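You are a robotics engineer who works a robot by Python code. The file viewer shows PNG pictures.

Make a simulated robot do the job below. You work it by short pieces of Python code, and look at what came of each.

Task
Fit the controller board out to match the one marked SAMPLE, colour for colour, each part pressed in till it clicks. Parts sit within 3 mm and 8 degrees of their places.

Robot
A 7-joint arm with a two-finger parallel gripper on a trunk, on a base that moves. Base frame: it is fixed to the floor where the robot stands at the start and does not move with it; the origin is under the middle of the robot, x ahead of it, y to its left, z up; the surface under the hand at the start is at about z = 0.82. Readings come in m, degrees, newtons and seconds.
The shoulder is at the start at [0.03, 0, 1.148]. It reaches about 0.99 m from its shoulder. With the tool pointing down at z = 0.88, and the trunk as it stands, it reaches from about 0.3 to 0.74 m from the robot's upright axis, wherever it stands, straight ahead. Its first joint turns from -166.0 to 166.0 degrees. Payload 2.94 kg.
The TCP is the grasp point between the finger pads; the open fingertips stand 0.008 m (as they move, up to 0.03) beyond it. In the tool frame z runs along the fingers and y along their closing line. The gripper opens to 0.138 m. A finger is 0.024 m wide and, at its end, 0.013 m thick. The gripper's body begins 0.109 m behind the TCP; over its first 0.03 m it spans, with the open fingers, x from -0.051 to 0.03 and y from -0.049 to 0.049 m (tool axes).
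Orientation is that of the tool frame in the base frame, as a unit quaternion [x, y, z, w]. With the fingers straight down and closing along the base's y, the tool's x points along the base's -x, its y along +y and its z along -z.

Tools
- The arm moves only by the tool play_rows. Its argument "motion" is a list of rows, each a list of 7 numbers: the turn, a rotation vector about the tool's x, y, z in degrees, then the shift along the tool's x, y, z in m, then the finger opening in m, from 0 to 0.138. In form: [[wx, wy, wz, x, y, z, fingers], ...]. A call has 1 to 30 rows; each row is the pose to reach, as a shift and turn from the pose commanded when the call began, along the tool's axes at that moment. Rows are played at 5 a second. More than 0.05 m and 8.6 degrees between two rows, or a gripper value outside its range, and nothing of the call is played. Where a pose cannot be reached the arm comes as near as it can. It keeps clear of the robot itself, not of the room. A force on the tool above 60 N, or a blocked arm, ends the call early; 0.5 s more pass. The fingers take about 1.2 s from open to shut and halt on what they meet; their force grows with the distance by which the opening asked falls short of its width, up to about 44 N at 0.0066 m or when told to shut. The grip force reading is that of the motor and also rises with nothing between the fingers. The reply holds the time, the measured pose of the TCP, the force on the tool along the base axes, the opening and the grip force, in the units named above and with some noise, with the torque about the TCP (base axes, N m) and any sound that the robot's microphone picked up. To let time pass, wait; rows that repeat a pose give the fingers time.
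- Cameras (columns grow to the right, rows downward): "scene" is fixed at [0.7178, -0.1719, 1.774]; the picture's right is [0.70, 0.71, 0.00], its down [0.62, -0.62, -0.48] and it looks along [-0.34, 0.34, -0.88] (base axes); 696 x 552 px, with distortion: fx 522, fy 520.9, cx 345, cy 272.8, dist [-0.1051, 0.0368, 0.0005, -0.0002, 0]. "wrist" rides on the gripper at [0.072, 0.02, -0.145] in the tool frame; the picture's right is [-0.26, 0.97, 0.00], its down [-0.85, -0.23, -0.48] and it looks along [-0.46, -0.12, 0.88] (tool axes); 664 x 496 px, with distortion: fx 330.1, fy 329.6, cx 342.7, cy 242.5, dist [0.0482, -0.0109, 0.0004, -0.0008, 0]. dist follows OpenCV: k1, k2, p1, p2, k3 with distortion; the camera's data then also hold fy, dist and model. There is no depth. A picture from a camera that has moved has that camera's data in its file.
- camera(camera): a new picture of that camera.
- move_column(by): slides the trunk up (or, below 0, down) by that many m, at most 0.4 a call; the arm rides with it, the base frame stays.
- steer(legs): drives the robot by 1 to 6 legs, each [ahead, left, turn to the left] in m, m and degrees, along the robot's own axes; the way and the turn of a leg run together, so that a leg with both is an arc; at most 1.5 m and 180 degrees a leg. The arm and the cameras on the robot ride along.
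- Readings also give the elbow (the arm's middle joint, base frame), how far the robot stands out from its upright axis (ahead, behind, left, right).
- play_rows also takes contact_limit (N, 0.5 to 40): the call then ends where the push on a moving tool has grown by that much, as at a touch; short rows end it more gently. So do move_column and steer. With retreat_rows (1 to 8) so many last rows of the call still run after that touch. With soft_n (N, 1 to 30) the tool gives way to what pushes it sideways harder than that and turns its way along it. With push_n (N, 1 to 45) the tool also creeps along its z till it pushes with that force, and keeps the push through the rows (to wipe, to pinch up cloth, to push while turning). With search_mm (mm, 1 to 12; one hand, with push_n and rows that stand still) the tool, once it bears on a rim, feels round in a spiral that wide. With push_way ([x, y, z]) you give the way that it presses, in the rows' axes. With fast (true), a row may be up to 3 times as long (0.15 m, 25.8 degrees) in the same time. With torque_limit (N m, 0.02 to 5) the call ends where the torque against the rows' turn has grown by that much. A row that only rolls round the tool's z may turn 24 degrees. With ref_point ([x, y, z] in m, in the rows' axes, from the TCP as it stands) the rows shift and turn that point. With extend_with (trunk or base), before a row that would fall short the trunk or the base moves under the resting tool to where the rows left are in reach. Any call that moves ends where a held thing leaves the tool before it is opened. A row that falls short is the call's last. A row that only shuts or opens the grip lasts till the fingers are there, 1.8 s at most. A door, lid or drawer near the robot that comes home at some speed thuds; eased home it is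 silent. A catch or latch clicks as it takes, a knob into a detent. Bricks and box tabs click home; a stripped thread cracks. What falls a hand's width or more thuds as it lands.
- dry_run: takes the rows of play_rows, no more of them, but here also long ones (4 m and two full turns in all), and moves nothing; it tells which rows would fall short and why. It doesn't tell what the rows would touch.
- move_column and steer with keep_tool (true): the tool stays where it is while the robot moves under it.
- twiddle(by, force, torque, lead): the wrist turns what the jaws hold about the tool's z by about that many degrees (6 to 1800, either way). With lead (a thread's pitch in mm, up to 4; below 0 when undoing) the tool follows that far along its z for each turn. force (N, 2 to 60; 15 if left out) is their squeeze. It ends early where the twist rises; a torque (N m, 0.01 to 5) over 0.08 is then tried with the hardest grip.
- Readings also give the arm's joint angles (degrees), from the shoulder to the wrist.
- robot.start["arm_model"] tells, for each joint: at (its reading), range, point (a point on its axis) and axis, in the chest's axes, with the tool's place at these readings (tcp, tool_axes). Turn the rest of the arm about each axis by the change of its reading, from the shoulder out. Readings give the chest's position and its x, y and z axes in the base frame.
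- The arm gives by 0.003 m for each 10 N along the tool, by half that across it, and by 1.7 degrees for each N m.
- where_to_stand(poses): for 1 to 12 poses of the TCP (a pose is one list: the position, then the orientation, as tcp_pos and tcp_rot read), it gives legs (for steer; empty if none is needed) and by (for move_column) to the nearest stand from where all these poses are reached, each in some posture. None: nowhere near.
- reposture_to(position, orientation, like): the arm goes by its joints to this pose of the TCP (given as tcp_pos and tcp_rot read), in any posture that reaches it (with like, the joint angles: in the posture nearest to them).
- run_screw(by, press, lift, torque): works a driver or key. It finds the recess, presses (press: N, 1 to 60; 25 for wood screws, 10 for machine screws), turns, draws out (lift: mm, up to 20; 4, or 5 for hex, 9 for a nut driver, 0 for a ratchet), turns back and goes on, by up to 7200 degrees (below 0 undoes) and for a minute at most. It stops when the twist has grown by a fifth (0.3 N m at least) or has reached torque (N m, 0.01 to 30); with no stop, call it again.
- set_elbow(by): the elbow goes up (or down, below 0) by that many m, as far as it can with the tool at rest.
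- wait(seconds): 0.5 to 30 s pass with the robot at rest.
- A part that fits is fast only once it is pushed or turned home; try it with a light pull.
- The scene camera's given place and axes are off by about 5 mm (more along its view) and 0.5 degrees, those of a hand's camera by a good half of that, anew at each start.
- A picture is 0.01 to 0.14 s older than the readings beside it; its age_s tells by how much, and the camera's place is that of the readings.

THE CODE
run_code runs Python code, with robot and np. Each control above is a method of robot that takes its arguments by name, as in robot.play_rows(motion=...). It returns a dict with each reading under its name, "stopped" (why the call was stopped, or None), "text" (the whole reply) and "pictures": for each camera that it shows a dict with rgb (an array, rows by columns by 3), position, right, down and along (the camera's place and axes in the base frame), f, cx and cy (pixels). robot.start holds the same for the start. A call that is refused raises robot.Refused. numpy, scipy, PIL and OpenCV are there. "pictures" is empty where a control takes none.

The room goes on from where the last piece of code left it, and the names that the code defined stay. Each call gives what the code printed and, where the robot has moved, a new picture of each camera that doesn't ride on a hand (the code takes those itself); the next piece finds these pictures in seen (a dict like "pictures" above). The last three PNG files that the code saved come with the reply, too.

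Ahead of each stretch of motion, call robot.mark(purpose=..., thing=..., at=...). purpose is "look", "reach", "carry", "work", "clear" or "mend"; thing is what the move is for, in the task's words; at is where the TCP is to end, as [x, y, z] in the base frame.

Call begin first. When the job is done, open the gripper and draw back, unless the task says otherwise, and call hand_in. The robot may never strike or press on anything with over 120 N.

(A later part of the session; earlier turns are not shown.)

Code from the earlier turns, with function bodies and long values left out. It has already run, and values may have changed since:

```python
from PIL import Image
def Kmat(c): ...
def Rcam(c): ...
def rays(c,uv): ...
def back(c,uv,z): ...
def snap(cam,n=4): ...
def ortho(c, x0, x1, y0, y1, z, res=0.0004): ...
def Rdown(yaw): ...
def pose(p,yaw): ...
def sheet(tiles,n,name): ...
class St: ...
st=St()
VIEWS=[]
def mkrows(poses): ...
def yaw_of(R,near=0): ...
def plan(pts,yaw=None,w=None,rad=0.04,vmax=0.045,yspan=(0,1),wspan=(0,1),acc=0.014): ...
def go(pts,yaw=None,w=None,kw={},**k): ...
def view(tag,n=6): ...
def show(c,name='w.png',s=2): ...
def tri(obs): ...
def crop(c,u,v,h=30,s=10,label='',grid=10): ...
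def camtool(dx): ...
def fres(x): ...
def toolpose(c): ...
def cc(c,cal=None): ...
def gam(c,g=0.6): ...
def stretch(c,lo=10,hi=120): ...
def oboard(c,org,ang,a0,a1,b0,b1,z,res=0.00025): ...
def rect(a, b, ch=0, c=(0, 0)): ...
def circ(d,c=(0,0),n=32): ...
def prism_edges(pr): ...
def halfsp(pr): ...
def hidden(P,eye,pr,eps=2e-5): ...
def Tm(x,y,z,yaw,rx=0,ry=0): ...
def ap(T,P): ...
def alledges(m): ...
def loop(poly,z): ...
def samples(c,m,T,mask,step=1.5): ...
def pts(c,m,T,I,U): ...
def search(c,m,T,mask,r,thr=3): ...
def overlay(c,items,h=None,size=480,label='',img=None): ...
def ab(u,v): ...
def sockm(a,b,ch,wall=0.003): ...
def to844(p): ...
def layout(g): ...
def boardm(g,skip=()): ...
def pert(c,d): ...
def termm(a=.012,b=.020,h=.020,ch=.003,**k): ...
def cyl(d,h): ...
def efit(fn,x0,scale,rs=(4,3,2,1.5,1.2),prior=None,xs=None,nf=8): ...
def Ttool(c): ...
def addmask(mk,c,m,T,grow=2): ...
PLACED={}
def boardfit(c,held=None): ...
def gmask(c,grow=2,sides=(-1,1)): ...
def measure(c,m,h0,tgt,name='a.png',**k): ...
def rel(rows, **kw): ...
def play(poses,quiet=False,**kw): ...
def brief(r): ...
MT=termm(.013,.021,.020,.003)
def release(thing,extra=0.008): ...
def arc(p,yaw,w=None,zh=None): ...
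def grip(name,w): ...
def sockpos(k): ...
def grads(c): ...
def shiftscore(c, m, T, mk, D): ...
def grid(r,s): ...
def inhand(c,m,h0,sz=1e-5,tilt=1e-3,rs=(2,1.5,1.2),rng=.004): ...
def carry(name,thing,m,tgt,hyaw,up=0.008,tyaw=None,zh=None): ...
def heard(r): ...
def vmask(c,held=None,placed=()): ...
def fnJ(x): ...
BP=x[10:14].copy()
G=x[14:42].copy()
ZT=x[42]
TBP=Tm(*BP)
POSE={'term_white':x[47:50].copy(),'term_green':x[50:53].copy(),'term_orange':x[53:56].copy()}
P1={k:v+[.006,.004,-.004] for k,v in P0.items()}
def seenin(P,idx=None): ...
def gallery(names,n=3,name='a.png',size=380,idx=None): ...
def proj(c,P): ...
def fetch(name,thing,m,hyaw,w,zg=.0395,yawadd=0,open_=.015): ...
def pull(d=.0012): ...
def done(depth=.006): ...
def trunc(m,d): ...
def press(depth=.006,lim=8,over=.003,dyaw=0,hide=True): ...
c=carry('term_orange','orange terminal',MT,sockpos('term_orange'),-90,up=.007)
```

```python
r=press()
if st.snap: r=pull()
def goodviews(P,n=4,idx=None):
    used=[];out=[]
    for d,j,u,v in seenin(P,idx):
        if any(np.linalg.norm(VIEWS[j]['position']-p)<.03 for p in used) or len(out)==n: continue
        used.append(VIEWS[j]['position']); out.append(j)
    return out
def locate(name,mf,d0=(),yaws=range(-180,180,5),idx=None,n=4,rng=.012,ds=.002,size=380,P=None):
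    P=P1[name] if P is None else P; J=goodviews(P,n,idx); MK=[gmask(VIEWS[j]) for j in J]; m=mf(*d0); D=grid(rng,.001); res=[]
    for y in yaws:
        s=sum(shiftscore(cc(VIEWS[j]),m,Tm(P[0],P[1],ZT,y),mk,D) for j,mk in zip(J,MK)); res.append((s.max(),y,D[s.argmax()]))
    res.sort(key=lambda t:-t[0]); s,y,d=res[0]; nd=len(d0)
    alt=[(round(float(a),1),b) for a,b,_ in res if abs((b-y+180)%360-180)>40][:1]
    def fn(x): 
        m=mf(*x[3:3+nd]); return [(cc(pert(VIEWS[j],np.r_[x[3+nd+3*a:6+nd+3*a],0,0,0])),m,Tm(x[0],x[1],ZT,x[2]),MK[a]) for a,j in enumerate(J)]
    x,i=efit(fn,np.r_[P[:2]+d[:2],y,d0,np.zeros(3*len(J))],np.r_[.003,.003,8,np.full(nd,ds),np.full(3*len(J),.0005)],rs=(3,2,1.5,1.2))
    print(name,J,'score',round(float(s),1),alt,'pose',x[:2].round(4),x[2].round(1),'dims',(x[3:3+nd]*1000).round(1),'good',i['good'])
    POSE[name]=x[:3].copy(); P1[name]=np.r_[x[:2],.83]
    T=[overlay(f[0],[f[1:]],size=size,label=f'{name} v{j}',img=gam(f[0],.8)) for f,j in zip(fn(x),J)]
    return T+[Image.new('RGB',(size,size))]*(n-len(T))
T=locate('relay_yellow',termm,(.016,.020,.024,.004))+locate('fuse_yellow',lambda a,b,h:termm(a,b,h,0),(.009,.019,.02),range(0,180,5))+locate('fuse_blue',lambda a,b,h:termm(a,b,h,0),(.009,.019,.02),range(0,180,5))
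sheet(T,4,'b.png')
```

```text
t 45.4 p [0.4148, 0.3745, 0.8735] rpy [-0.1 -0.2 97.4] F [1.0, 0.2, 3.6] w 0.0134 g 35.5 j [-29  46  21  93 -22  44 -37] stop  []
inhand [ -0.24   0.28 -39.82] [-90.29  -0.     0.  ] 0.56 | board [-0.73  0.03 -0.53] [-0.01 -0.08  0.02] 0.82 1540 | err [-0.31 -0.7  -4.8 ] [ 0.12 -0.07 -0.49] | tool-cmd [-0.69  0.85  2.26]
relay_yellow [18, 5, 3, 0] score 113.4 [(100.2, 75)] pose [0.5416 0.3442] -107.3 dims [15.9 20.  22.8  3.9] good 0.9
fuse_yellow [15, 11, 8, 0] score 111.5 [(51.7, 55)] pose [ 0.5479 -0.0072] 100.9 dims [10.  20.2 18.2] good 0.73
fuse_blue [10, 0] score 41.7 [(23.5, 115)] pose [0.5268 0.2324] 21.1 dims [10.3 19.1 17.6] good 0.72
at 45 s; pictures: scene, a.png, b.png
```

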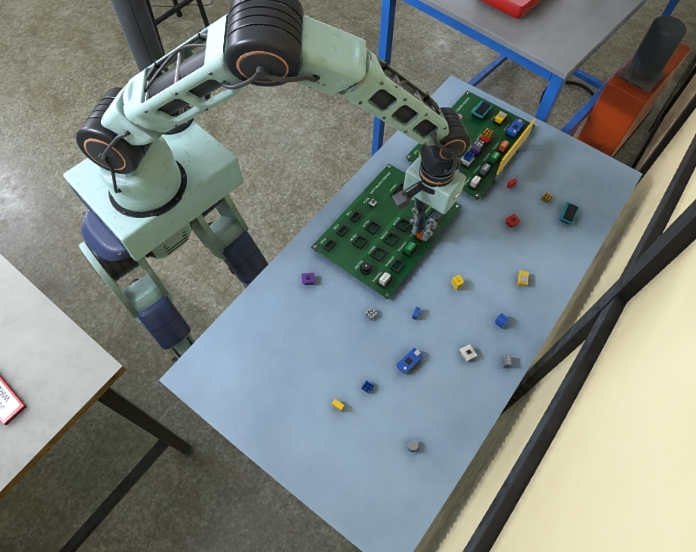

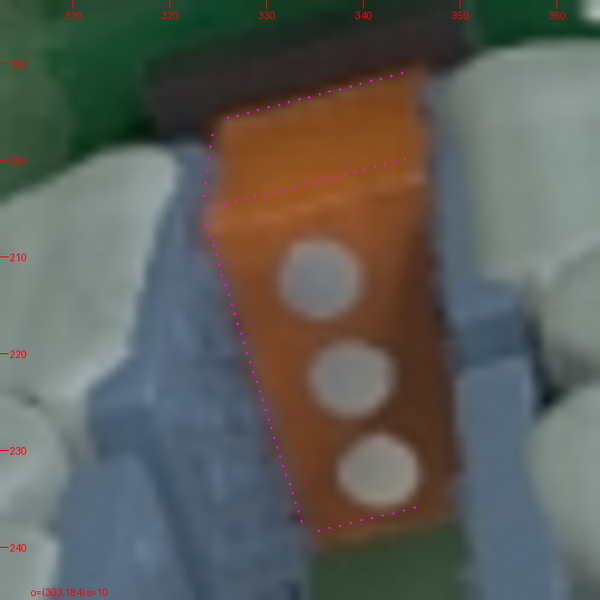

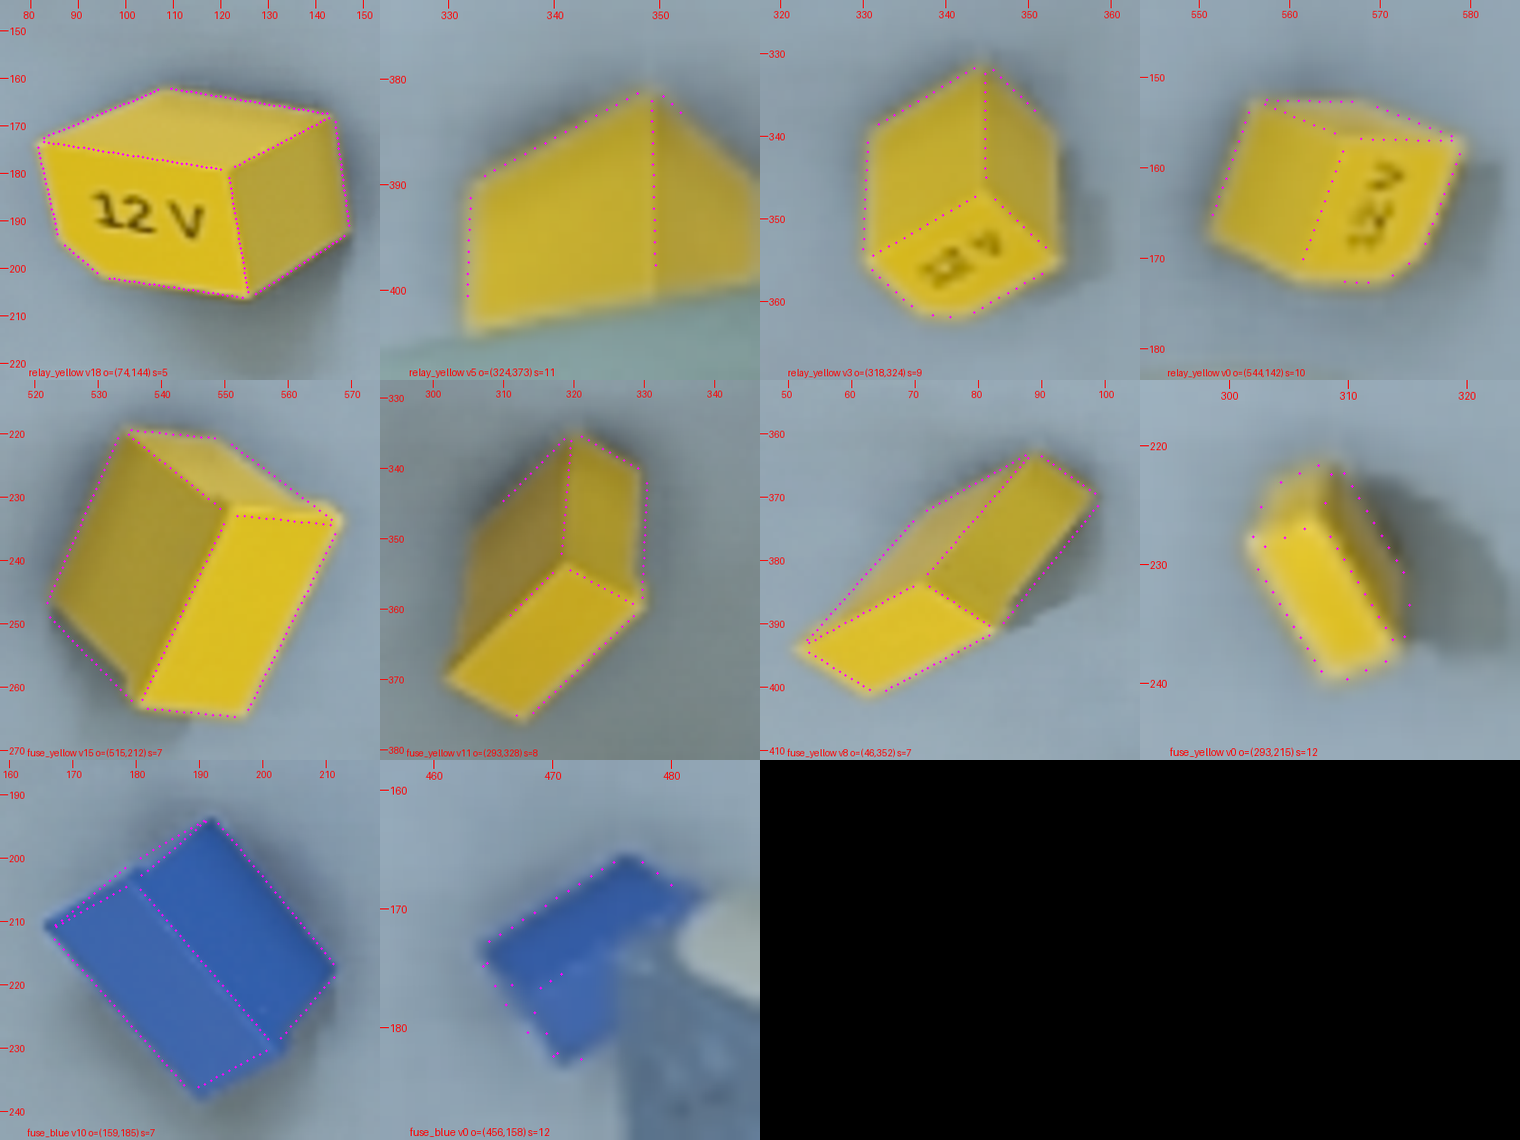

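```python
def depthnow(tag):
    name,thing,m,tgt=st.cur; c=view(name+tag,3); T=Ttool(c)@Tm(*st.h); b,ib,fb=boardfit(c,(m,T)); e=(np.linalg.inv(fb[2])@T)[:3,3]-tgt
    print('now',(e*1000).round(2),ib['good']); st.e2=TBP[:3,:3]@e; overlay(cc(c),[(m,T,gmask(c,1,(1,)))],size=500,img=gam(c,.75)).save('a.png')
def more(d=.003,lim=8):
    r=play([(st.p-[0,0,z],st.yaw,st.w) for z in np.arange(.001,d+1e-5,.001)],contact_limit=lim); depthnow('_in2'); st.snap=bool(heard(r)); return r
r=more(.003,7)
if st.snap: r=pull()
```

```text
t 46.7 p [0.4155, 0.375, 0.8738] rpy [-0.  -0.3 97.4] F [0.0, 0.5, 0.1] w 0.0134 g 35.0 j [-29  46  21  94 -22  44 -37] stop stopped in row 3: the force on the tool changed by as much as was asked; the commanded pose now lies on the ro ['heard: snap']
now [-0.02  0.39 -5.58] 0.83
t 47.3 p [0.4155, 0.3749, 0.8738] rpy [-0.  -0.3 97.4] F [-1.4, 1.4, -2.3] w 0.0134 g 35.5 j [-29  46  21  94 -22  44 -38] stop  ['mean force: [-1.14, 2.02, -2.01]']
HELD
at 47 s; pictures: scene, a.png
```

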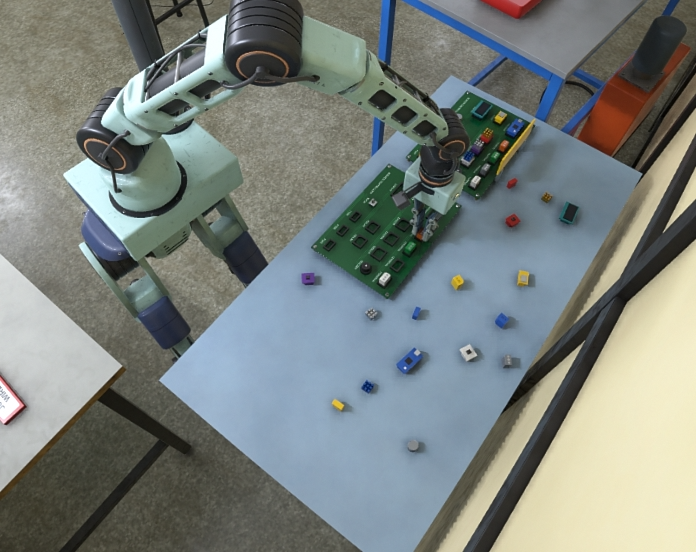

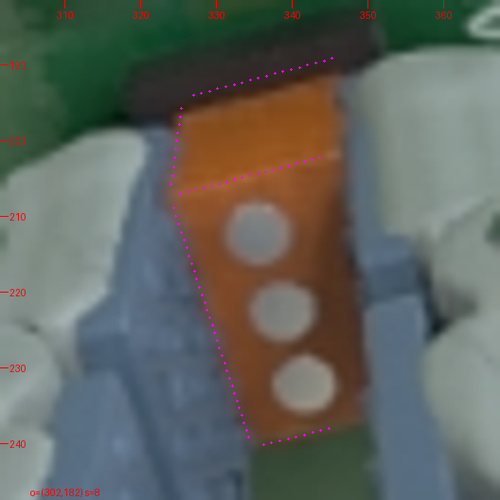

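```python
done()
def press(depth=.006,lim=10,over=.0045,dyaw=0):
    name,thing,m,tgt=st.cur; st.rim=st.p-st.e; y=st.yaw+dyaw
    robot.mark(purpose='work',thing=thing,at=[float(v) for v in st.rim-[0,0,depth]])
    z0=min(.004,st.e[2]-.002); z1=-depth-over; zs=np.linspace(z0,z1,int(np.ceil((z0-z1)/.0025))+1)
    r=play([(st.rim+[0,0,z],y,st.w) for z in zs],contact_limit=lim)
    depthnow('_in'); st.snap=bool(heard(r)); return r
MR=termm(.016,.020,.023,.004)
def fusem(a=.0105,b=.021,h=.016,t=.002): return dict(prisms=[(rect(.009,.019),0,h),(rect(a,b),h,h+t)])
def procm(a=.023,b=.049,h=.016,t=.0016,cs=.012,chh=.0015,cy=0,ua=.009,ub=.009,uh=.003,uy=.020):
    return dict(prisms=[(rect(.020,.046,.004),0,h),(rect(a,b),h,h+t),(rect(cs,cs,0,(0,cy)),h+t,h+t+chh),(rect(ua,ub,0,(0,uy)),h+t,h+t+uh)])
def drvm(a=.022,b=.025,h=.016,t=.0016,cs=.008,chh=.003,cx=0,cy=0):
    return dict(prisms=[(rect(.018,.021,.004),0,h),(rect(a,b),h,h+t),(rect(cs,cs,0,(cx,cy)),h+t,h+t+chh)])
T=locate('fuse_yellow',fusem,(.0105,.021,.016,.002),range(0,180,5))[:2]+locate('fuse_blue',fusem,(.0105,.021,.016,.002),range(0,180,5))[:2]
T+=locate('proc',procm,(.023,.049,.016,.0016,.012,.0015,0,.009,.009,.003,.020),range(-20,20,3))
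T+=locate('drv_white',drvm,(.022,.025,.016,.0016,.008,.003,0,0))
sheet(T,4,'b.png')
```

```text
fuse_yellow [15, 11, 8, 0] score 120.2 [(54.5, 55)] pose [ 0.5473 -0.0076] 100.7 dims [10.1 21.2 18.9 -0. ] good 0.74
fuse_blue [10] score 30.1 [(22.8, 110)] pose [0.5267 0.2323] 21.2 dims [10.2 21.1 18.6 -0. ] good 0.7
proc [10, 6, 14, 3] score 165.2 [] pose [0.5834 0.1479] -2.2 dims [24.4 50.  15.8  0.  11.8  2.  -3.   9.2  9.   4.  20. ] good 0.66
drv_white [9, 0] score 76.3 [(75.9, 75)] pose [0.6526 0.2395] -107.2 dims [23.  26.2 15.7  0.   7.7  3.4 -0.2  0.2] good 0.75
at 47 s; pictures: b.png
```

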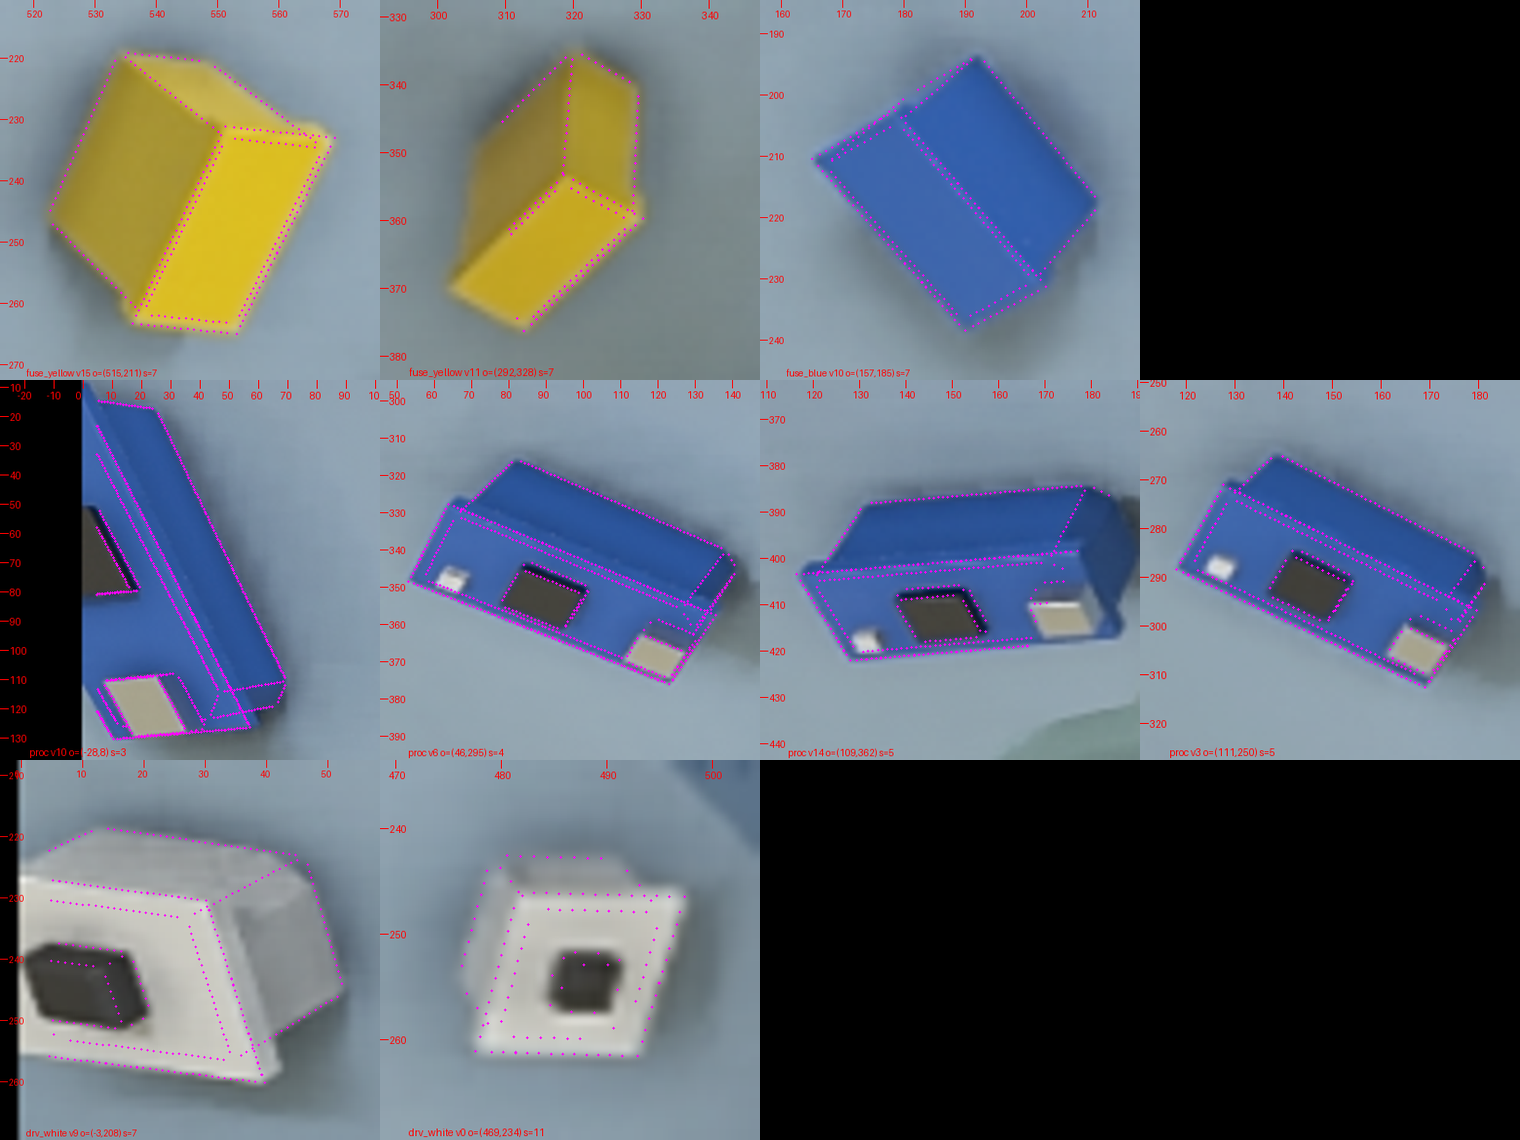

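```python
def fusem(a=.010,b=.021,H=.019): return dict(prisms=[(rect(.009,.019),0,H-.0025),(rect(a,b),H-.0025,H)])
def procm(a=.024,b=.050,H=.016,cs=.012,chh=.002,cy=-.003,ua=.009,ub=.009,uh=.004,uy=.020):
    return dict(prisms=[(rect(.020,.046,.004),0,H-.002),(rect(a,b),H-.002,H),(rect(cs,cs,0,(0,cy)),H,H+chh),(rect(ua,ub,0,(0,uy)),H,H+uh)])
def drvm(a=.023,b=.026,H=.016,cs=.0075,chh=.0035):
    return dict(prisms=[(rect(.018,.021,.004),0,H-.002),(rect(a,b),H-.002,H),(rect(cs,cs),H,H+chh)])
def radiom(a=.020,b=.032,H=.016,sa=.013,sb=.015,sh=.003,sy=.004):
    return dict(prisms=[(rect(.016,.026,.004),0,H-.002),(rect(a,b),H-.002,H),(rect(sa,sb,0,(0,sy)),H,H+sh)])
T=locate('fuse_yellow',fusem,(.010,.021,.019),range(0,180,5))[:1]+locate('fuse_blue',fusem,(.010,.021,.019),range(0,180,5))[:1]
T+=locate('proc',procm,(.024,.050,.016,.012,.002,-.003,.009,.009,.004,.020),range(-20,20,3))[:2]
T+=locate('drv_white',drvm,(.023,.026,.016,.0075,.0035),[-107])[:2]+locate('drv_white',drvm,(.023,.026,.016,.0075,.0035),[73])[:2]
T+=locate('radio',radiom,(.020,.032,.016,.013,.015,.003,.004))[:2]+locate('relay_blue',lambda:MR)[:2]
sheet(T,4,'b.png')
```

```text
fuse_yellow [15, 11, 8, 0] score 124.8 [(53.2, 10)] pose [ 0.5474 -0.0076] 100.7 dims [10.1 21.2 18.9] good 0.82
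fuse_blue [10] score 30.7 [(21.8, 110)] pose [0.5267 0.2324] 21.3 dims [10.2 21.  18.6] good 0.78
proc [10, 6, 14, 3] score 195.0 [] pose [0.5834 0.1479] -2.1 dims [24.4 50.  15.8 11.8  2.  -3.   9.2  9.   4.1 20. ] good 0.79
drv_white [9, 0] score 81.9 [] pose [0.6526 0.2396] -107.0 dims [22.9 26.5 15.8  7.6  3.6] good 0.79
drv_white [9, 0] score 81.8 [] pose [0.6526 0.2396] 73.0 dims [22.9 26.5 15.8  7.6  3.6] good 0.8
radio [18, 0] score 69.7 [(56.0, 30)] pose [0.632  0.4493] -148.1 dims [18.  30.  16.2 13.5 16.1  2.5  4. ] good 0.8
relay_blue [10] score 32.9 [(31.0, -85)] pose [0.6591 0.3406] 90.2 dims [] good 0.79
at 47 s; pictures: b.png
```

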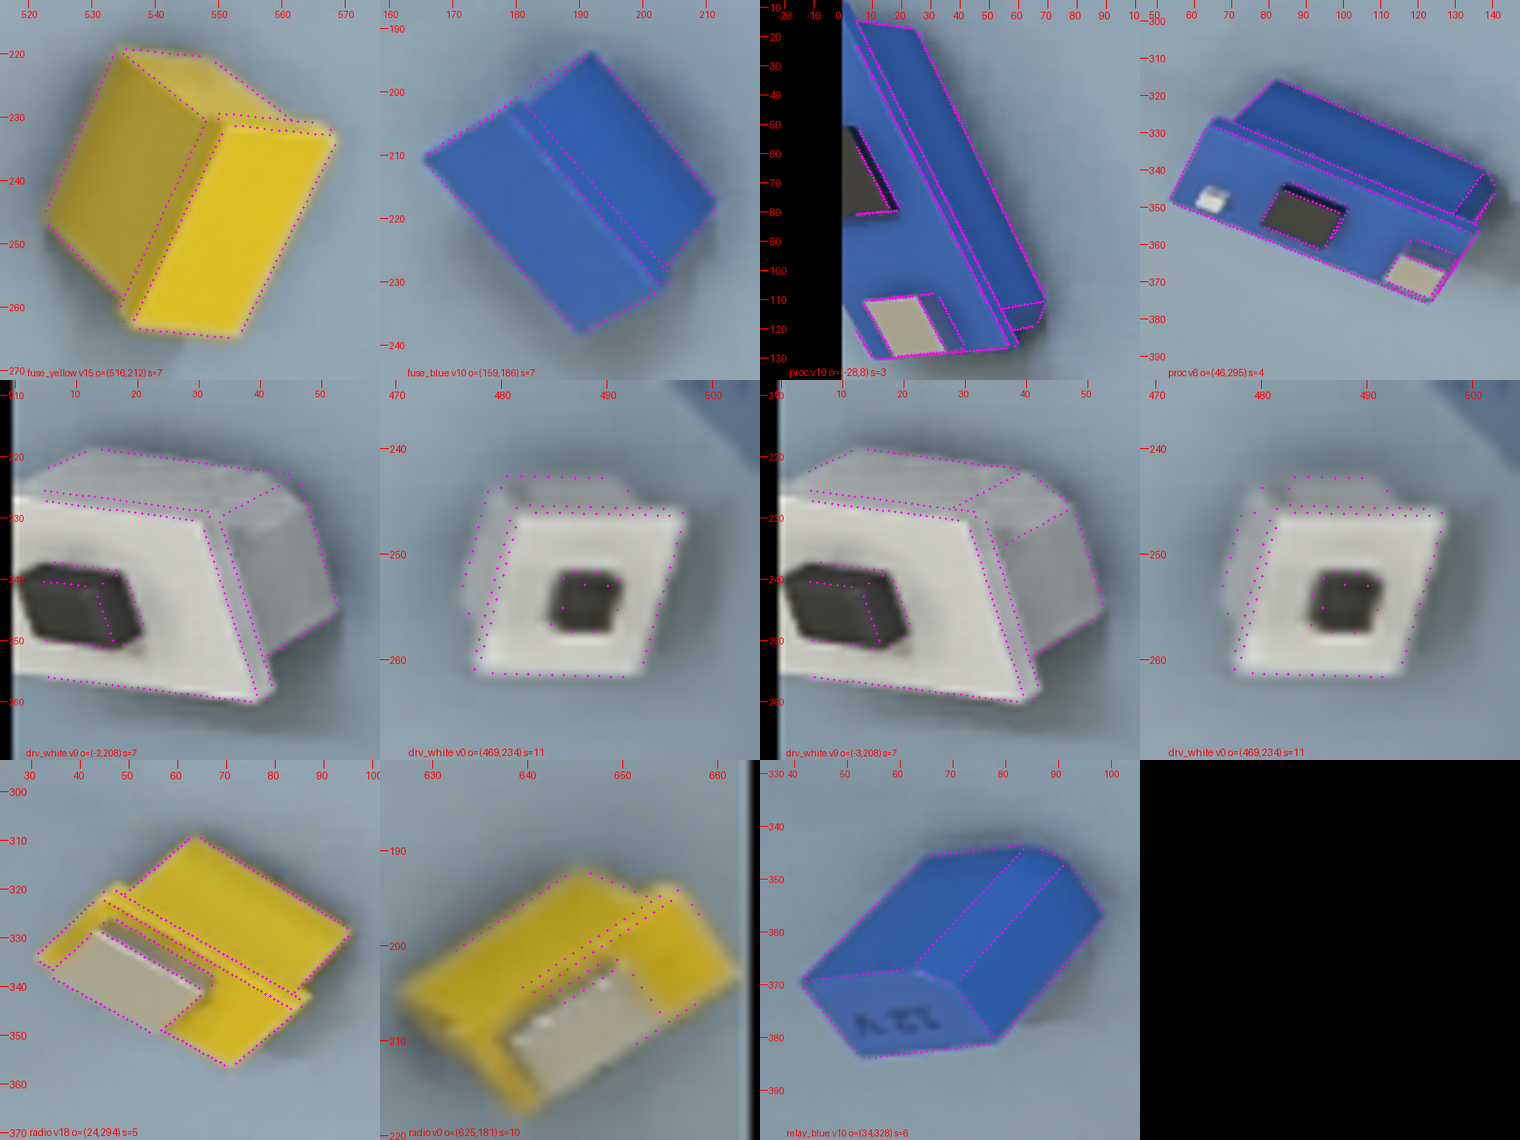

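```python
MF=fusem(.010,.021,.019); MP=procm(.0242,.050,.016,.012,.002,-.003,.009,.009,.004,.020); MD=drvm(.023,.0263,.016,.0076,.0035); MRA=radiom(.018,.030,.016,.0135,.016,.0026,.004)
release('orange terminal')
fetch('proc','blue processor',MP,-90,.024,zg=.039)
c=carry('proc','blue processor',MP,sockpos('proc'),-90,up=.007); show(c)
```

```text
t 48.0 p [0.4167, 0.3731, 0.8748] rpy [-0.  -0.3 97.4] F [-0.3, -0.3, 0.0] w 0.0208 g 0.1 j [-29  46  21  94 -22  44 -38] stop  ['mean force: [-0.41, 0.83, -0.63]']
t 50.8 p [0.5829, 0.1466, 0.8564] rpy [ 0.  -0.3 87.6] F [0.9, -0.1, -0.2] w 0.0382 g 0.1 j [ -3  52  18  84 -19  47 -60] stop  []
pre [  1.91   0.48 -39.  ] -89.9 0.78
t 51.5 p [0.5829, 0.1466, 0.8565] rpy [ 0.  -0.3 87.6] F [-0.4, 0.5, 0.6] w 0.0239 g 36.4 j [ -3  52  18  84 -19  47 -60] stop  ['mean force: [0.04, 0.16, -0.08]']
hz -0.03815481793458553 tool-cmd [ 0.04 -1.   -1.69]
at grip [  1.49   0.17 -38.16] -90.02 0.61
t 54.5 p [0.401, 0.4433, 0.8823] rpy [ 0.2 -0.  97.5] F [-0.4, -0.3, 0.7] w 0.0239 g 36.7 j [-36  51  22  83 -21  51 -33] stop  []
inhand [  1.46   0.2  -38.15] [-90.21   0.     0.  ] 0.75 | board [-0.03  0.41 -0.25] [-0.01 -0.03  0.01] 0.83 828 | err [-0.16  0.27  5.93] [ 0.06  0.05 -0.34] | tool-cmd [-0.16  0.68 -1.32]
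at 55 s; pictures: scene, g.png, a.png, w.png
```

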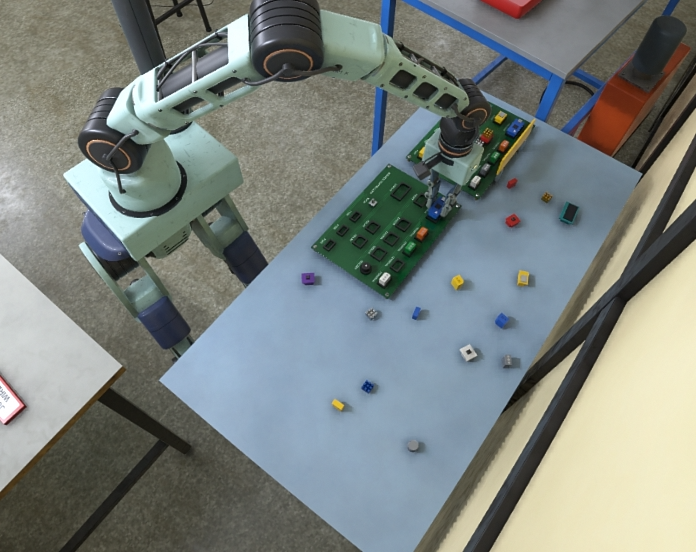

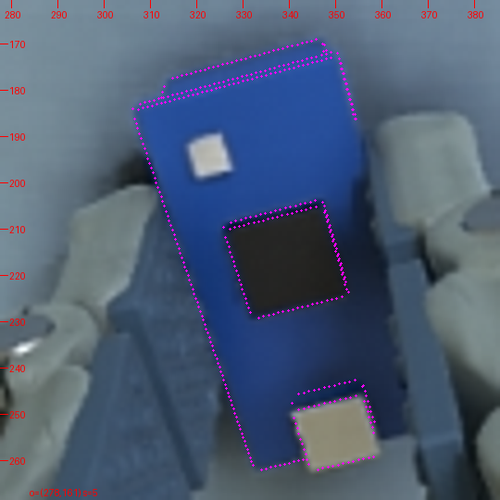

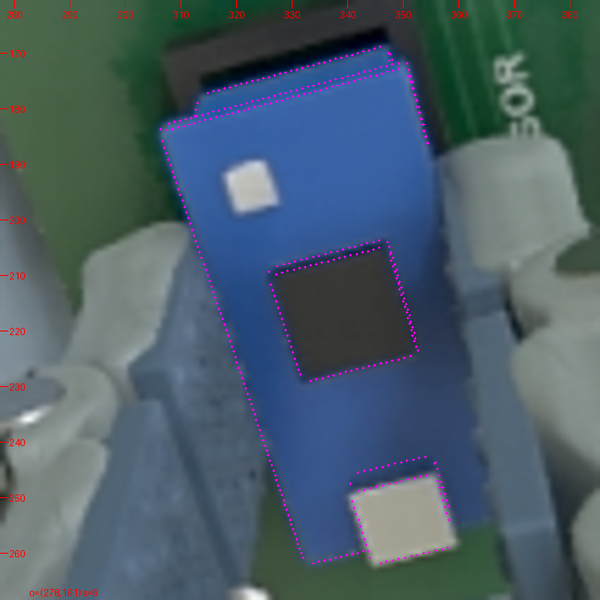

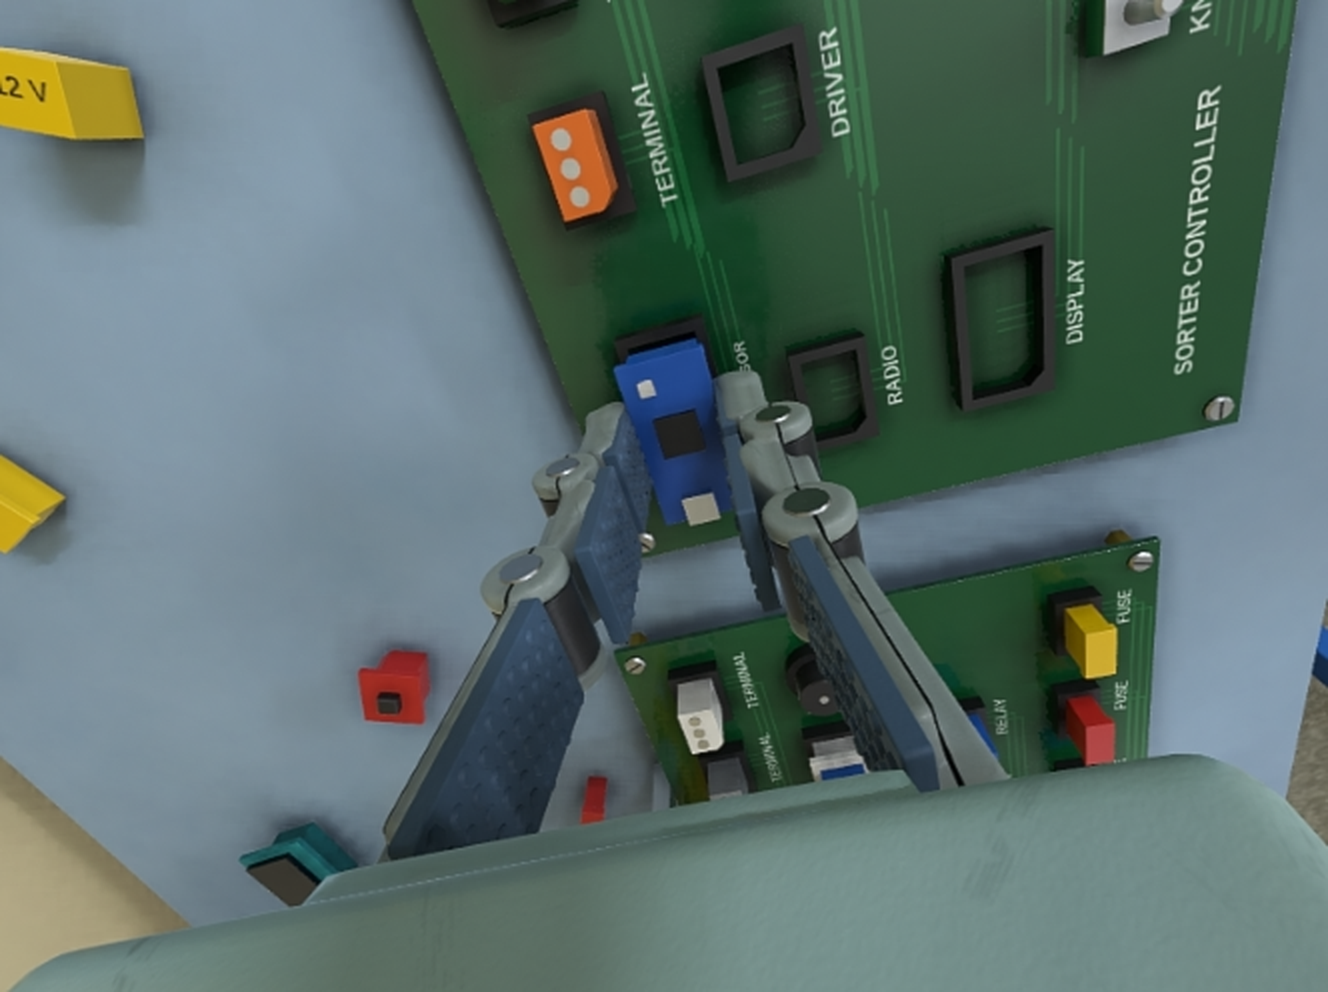

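```python
h=st.h.copy(); h[2]=-.0376; st.e,st.ang,st.h=measure(c,MP,h,sockpos('proc'))
def sync(tag='sync'):
    c=view(tag,3); b,ib,fb=boardfit(c); p=toolpose(c)[0]-b[:3]; print('sync',((p-st.p)*1000).round(2),ib['good'],ib['n'])
    if np.linalg.norm(p-st.p)<.004: st.p=st.p+(p-st.p)*[.5,.5,1]
    return c
def release(thing,extra=0.008):
    robot.mark(purpose='clear',thing=thing,at=[float(v) for v in st.p]); r=play([(st.p,st.yaw,st.last['width']+extra)]); sync(); return r
def grip(name,w):
    c0=VIEWS[-1]; r=play([(st.p,st.yaw,max(w-0.010,0))]); c=view(name+'_grip',3)
    st.hz=ZT-(toolpose(c)[0][2]*.4+toolpose(c0)[0][2]*.4+st.p[2]*.2); print('hz',round(st.hz*1000,2),'tool-cmd',((toolpose(c0)[0]-st.p)*1000).round(2),((toolpose(c)[0]-st.p)*1000).round(2)); return c
r=press(dyaw=0.25)
if st.snap: r=pull()
```

```text
inhand [  1.25   0.28 -37.6 ] [-90.18   0.     0.  ] 0.74 | board [-0.03  0.41 -0.25] [-0.01 -0.03  0.01] 0.83 824 | err [-0.24  0.06  6.48] [ 0.06  0.05 -0.3 ] | tool-cmd [-0.16  0.68 -1.32]
t 56.7 p [0.3995, 0.4439, 0.8708] rpy [ 0.1 -0.2 98. ] F [0.3, -1.0, 2.4] w 0.0239 g 35.5 j [-36  52  21  83 -22  49 -33] stop stopped in row 7: the force on the tool changed by as much as was asked; the commanded pose now lies on the ro ['heard: snap']
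now [-0.02 -0.01 -4.79] 0.82
t 57.3 p [0.3995, 0.4439, 0.8708] rpy [ 0.1 -0.2 98. ] F [0.4, -0.2, 0.1] w 0.0239 g 36.2 j [-36  52  21  83 -22  49 -33] stop  ['mean force: [-0.45, 0.4, 0.07]']
NOT SURE
at 57 s; pictures: scene, a.png
```

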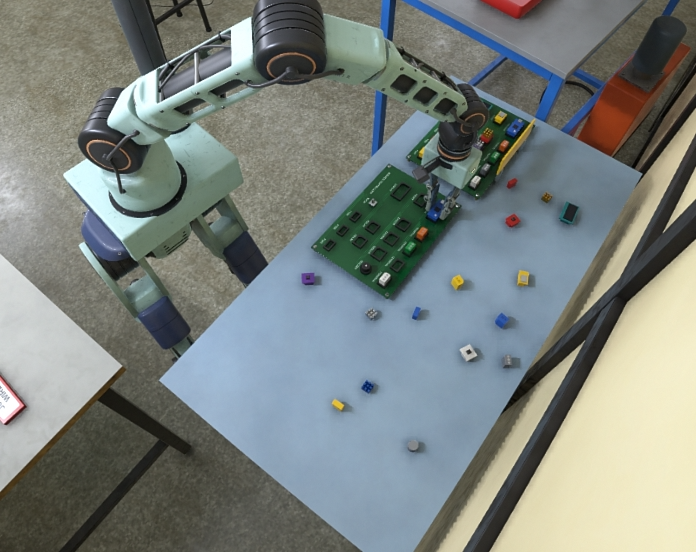

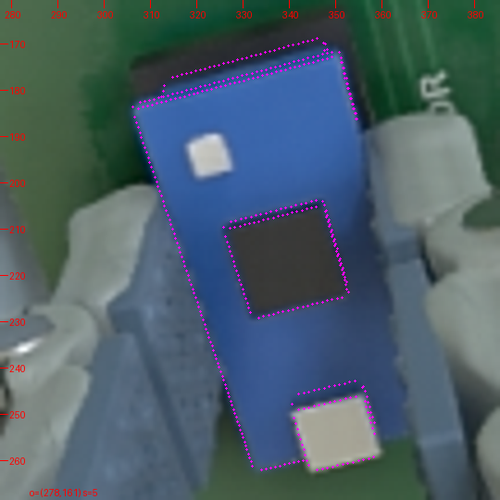

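```python
def pull(d=.0013):
    if st.last['stopped']: z=st.p[2]+d+max(st.last['force'][2],0)*.00035
    else: z=st.rim[2]+st.e2[2]+d-.0002
    zr=st.last['tcp_pos'][2]
    r=play([([st.p[0],st.p[1],z],st.yaw,st.w)]*3)
    if r['mean force'][2]>-1.3 and not heard(r): r=play([(st.p+[0,0,.001],st.yaw,st.w)]*3)
    st.held=r['mean force'][2]<-1.3 and not heard(r); print('HELD' if st.held else 'NOT SURE',round((r['tcp_pos'][2]-zr)*1000,1)); return r
r=play([(st.p+[0,0,.0011],st.yaw,st.w)]*3)
assert r['mean force'][2]<-1.5
done(); release('blue processor')
fetch('drv_white','white driver',MD,0,.026,zg=.0385)
c=carry('drv_white','white driver',MD,sockpos('drv_white'),0,up=.007); show(c)
```

```text
t 58.0 p [0.3995, 0.4439, 0.8709] rpy [ 0.1 -0.1 98. ] F [-1.7, -0.9, -3.2] w 0.0239 g 35.7 j [-36  52  21  83 -22  49 -33] stop  ['mean force: [-2.01, -1.56, -1.77]']
t 58.7 p [0.4009, 0.4446, 0.8736] rpy [-0.  -0.2 98. ] F [-0.5, 0.7, 0.6] w 0.0318 g 0.1 j [-36  52  21  83 -22  50 -34] stop  ['mean force: [-1.03, -0.38, -0.84]']
sync [ 0.01  3.88 -1.75] 0.58 627
t 61.8 p [0.6521, 0.2394, 0.8552] rpy [-0.1 -0.1 73. ] F [0.1, 0.4, 0.1] w 0.042 g 0.1 j [-14  67  15  53 -16  62 -45] stop  []
pre [  1.12  -0.73 -38.5 ] -0.5 0.78
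t 62.5 p [0.6521, 0.2394, 0.855] rpy [-0.1 -0.1 73. ] F [-0.4, 0.5, -0.1] w 0.0255 g 37.7 j [-14  67  15  53 -16  62 -45] stop  ['mean force: [-0.03, 0.12, -0.07]']
hz -37.35 tool-cmd [ 0.26 -0.14 -1.34] [ 0.3  -0.14 -1.53]
at grip [  0.74   0.37 -37.35] 0.61 0.65
t 65.6 p [0.3813, 0.2757, 0.8808] rpy [-0.2  0.   7.8] F [-0.8, 0.2, 0.0] w 0.0255 g 37.4 j [-36  34   2 113  -3  33  33] stop  []
inhand [  0.63   0.34 -37.35] [1.11 0.   0.  ] 0.62 | board [-1.68  0.06 -0.07] [-0.07  0.03 -0.  ] 0.83 1493 | err [ 0.01 -1.04  5.26] [-0.22  0.05  1.13] | tool-cmd [-1.42 -0.79 -1.81]
at 66 s; pictures: scene, g.png, a.png, w.png
```

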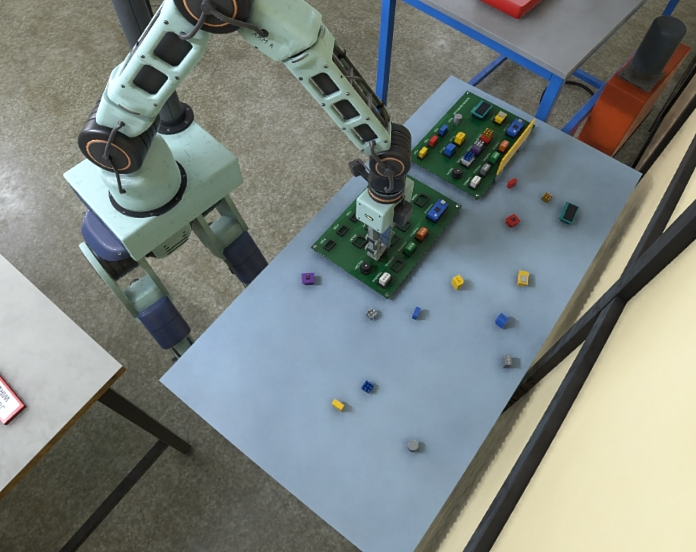

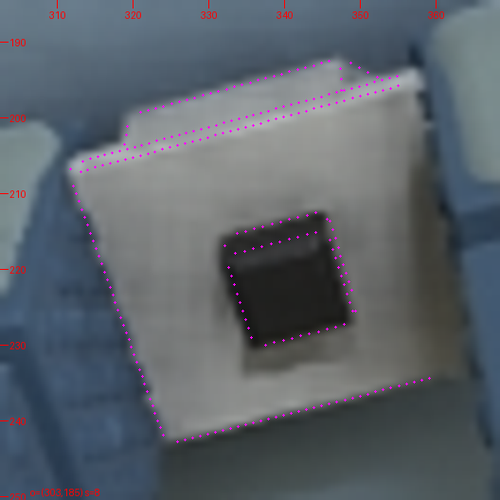

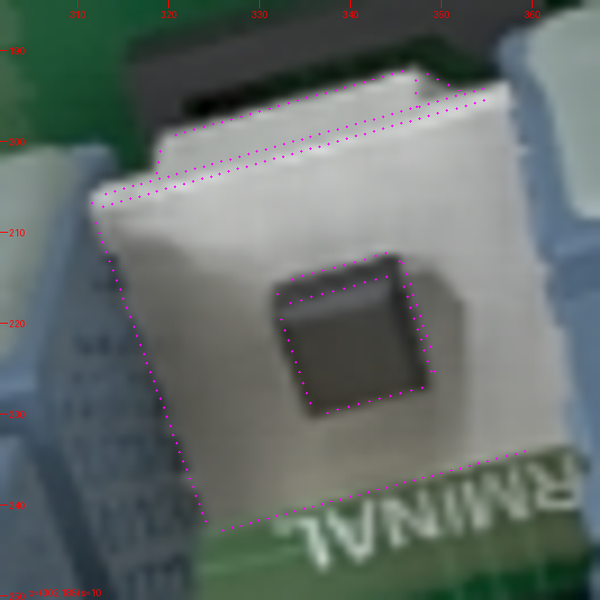

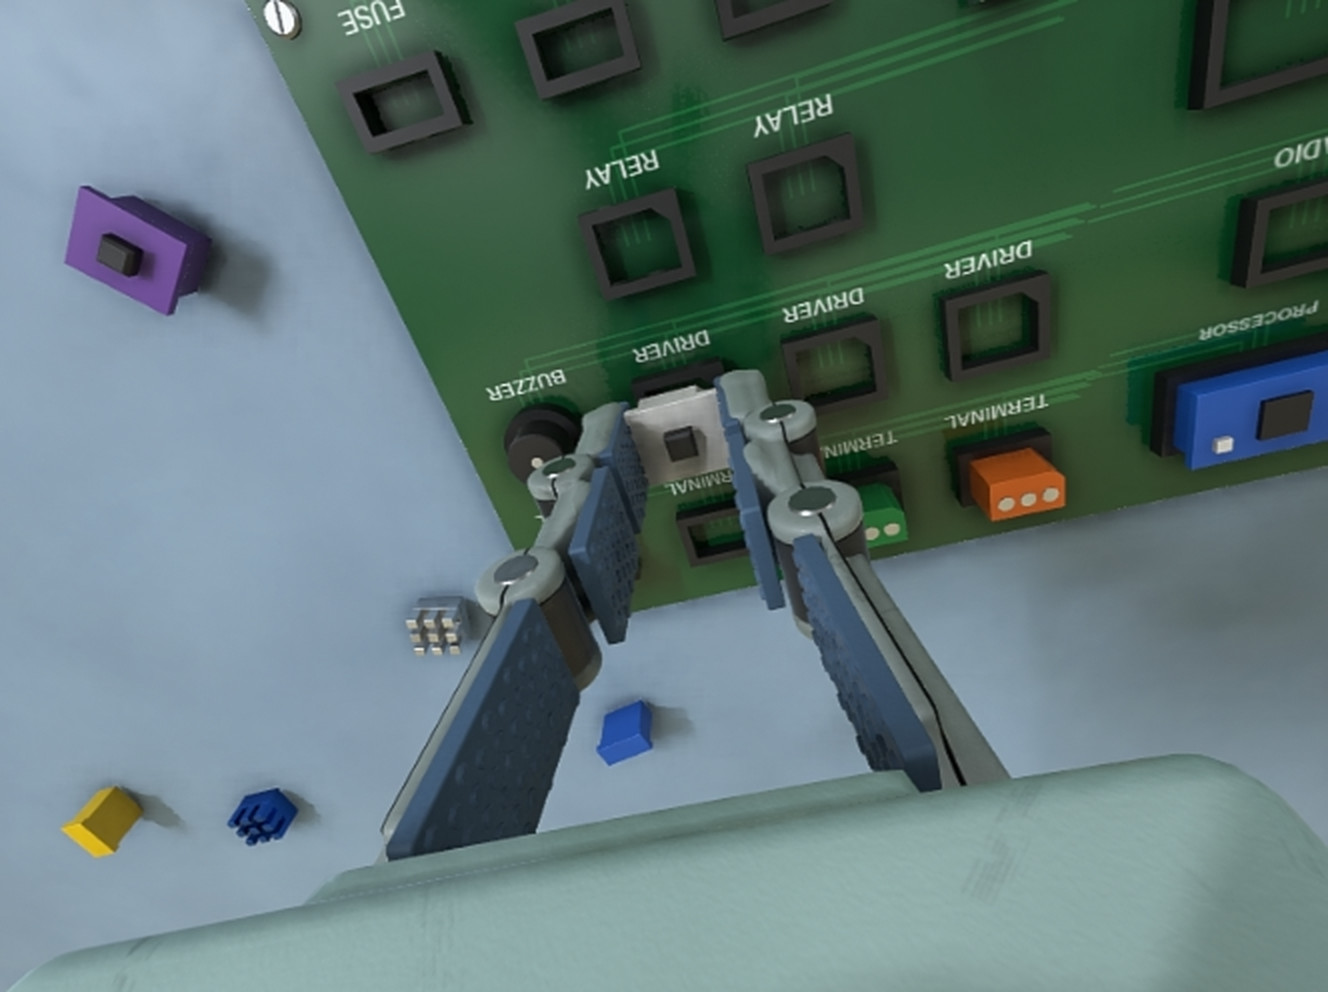

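```python
def boardfit(c,held=None):
    k=cc(c); mk=gmask(c)
    if held: addmask(mk,k,*held)
    for n,(m,T) in PLACED.items(): addmask(mk,k,trunc(m,.006) if T[2,3]<0 else m,TBP@T,1)
    m=boardm(G); p=toolpose(c)[0]; O=Tm(p[0],p[1],BP[2],0); Oi=np.linalg.inv(O)@TBP
    fn=lambda x:[(k,m,O@Tm(*x)@Oi,mk)]; best=None
    for d in [(0,0),(.0015,0),(-.0015,0),(0,.0015),(0,-.0015)]:
        x,i=efit(fn,np.zeros(6),[.002,.002,.0008,.3,.07,.07],rs=(2.5,1.5,1.2),xs=[*d,0,0,0,0])
        if best is None or i['good']>best[1]['good']: best=(x,i)
        if i['good']>.79: break
    x,i=best; return x,i,fn(x)[0]
def drvm(a=.023,b=.026,H=.016,cs=.0075,chh=.0035,t=.002):
    return dict(prisms=[(rect(.018,.021,.004),0,H-t),(rect(a,b),H-t,H),(rect(cs,cs),H,H+chh)])
n=len(VIEWS); print([(j,VIEWS[j]['tag']) for j in range(n-5,n)])
T=locate('drv_white',drvm,(.023,.026,.016,.008,.004),[73],idx=[n-3,9],n=2,rng=.003,size=480)
Ta=locate('drv_purple',drvm,(.023,.026,.016,.008,.004),range(-90,90,5),idx=[n-1,0],n=2,size=480); y=POSE['drv_purple'][2]
Tb=locate('drv_purple',drvm,(.023,.026,.016,.008,.004),[y+180],idx=[n-1,0],n=2,size=480)
sheet(T+[crop(gam(c,.6),70,124,40,6)]+Ta[:1]+Tb[:1]+[crop(c,338,217,30,8)],3,'b.png')
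```

```text
[(23, 'proc_in'), (24, 'sync'), (25, 'drv_white_pre'), (26, 'drv_white_grip'), (27, 'drv_white_over')]
drv_white [25, 9] score 105.1 [] pose [0.6537 0.2398] 72.6 dims [23.2 26.1 15.7  7.6  3.9] good 0.79
drv_purple [27, 0] score 74.3 [(53.7, 50)] pose [0.3169 0.1331] -40.8 dims [23.  25.7 15.8  7.8  3.6] good 0.78
drv_purple [27, 0] score 75.8 [] pose [0.3169 0.1331] 139.2 dims [23.  25.7 15.8  7.8  3.6] good 0.8
at 66 s; pictures: b.png
```

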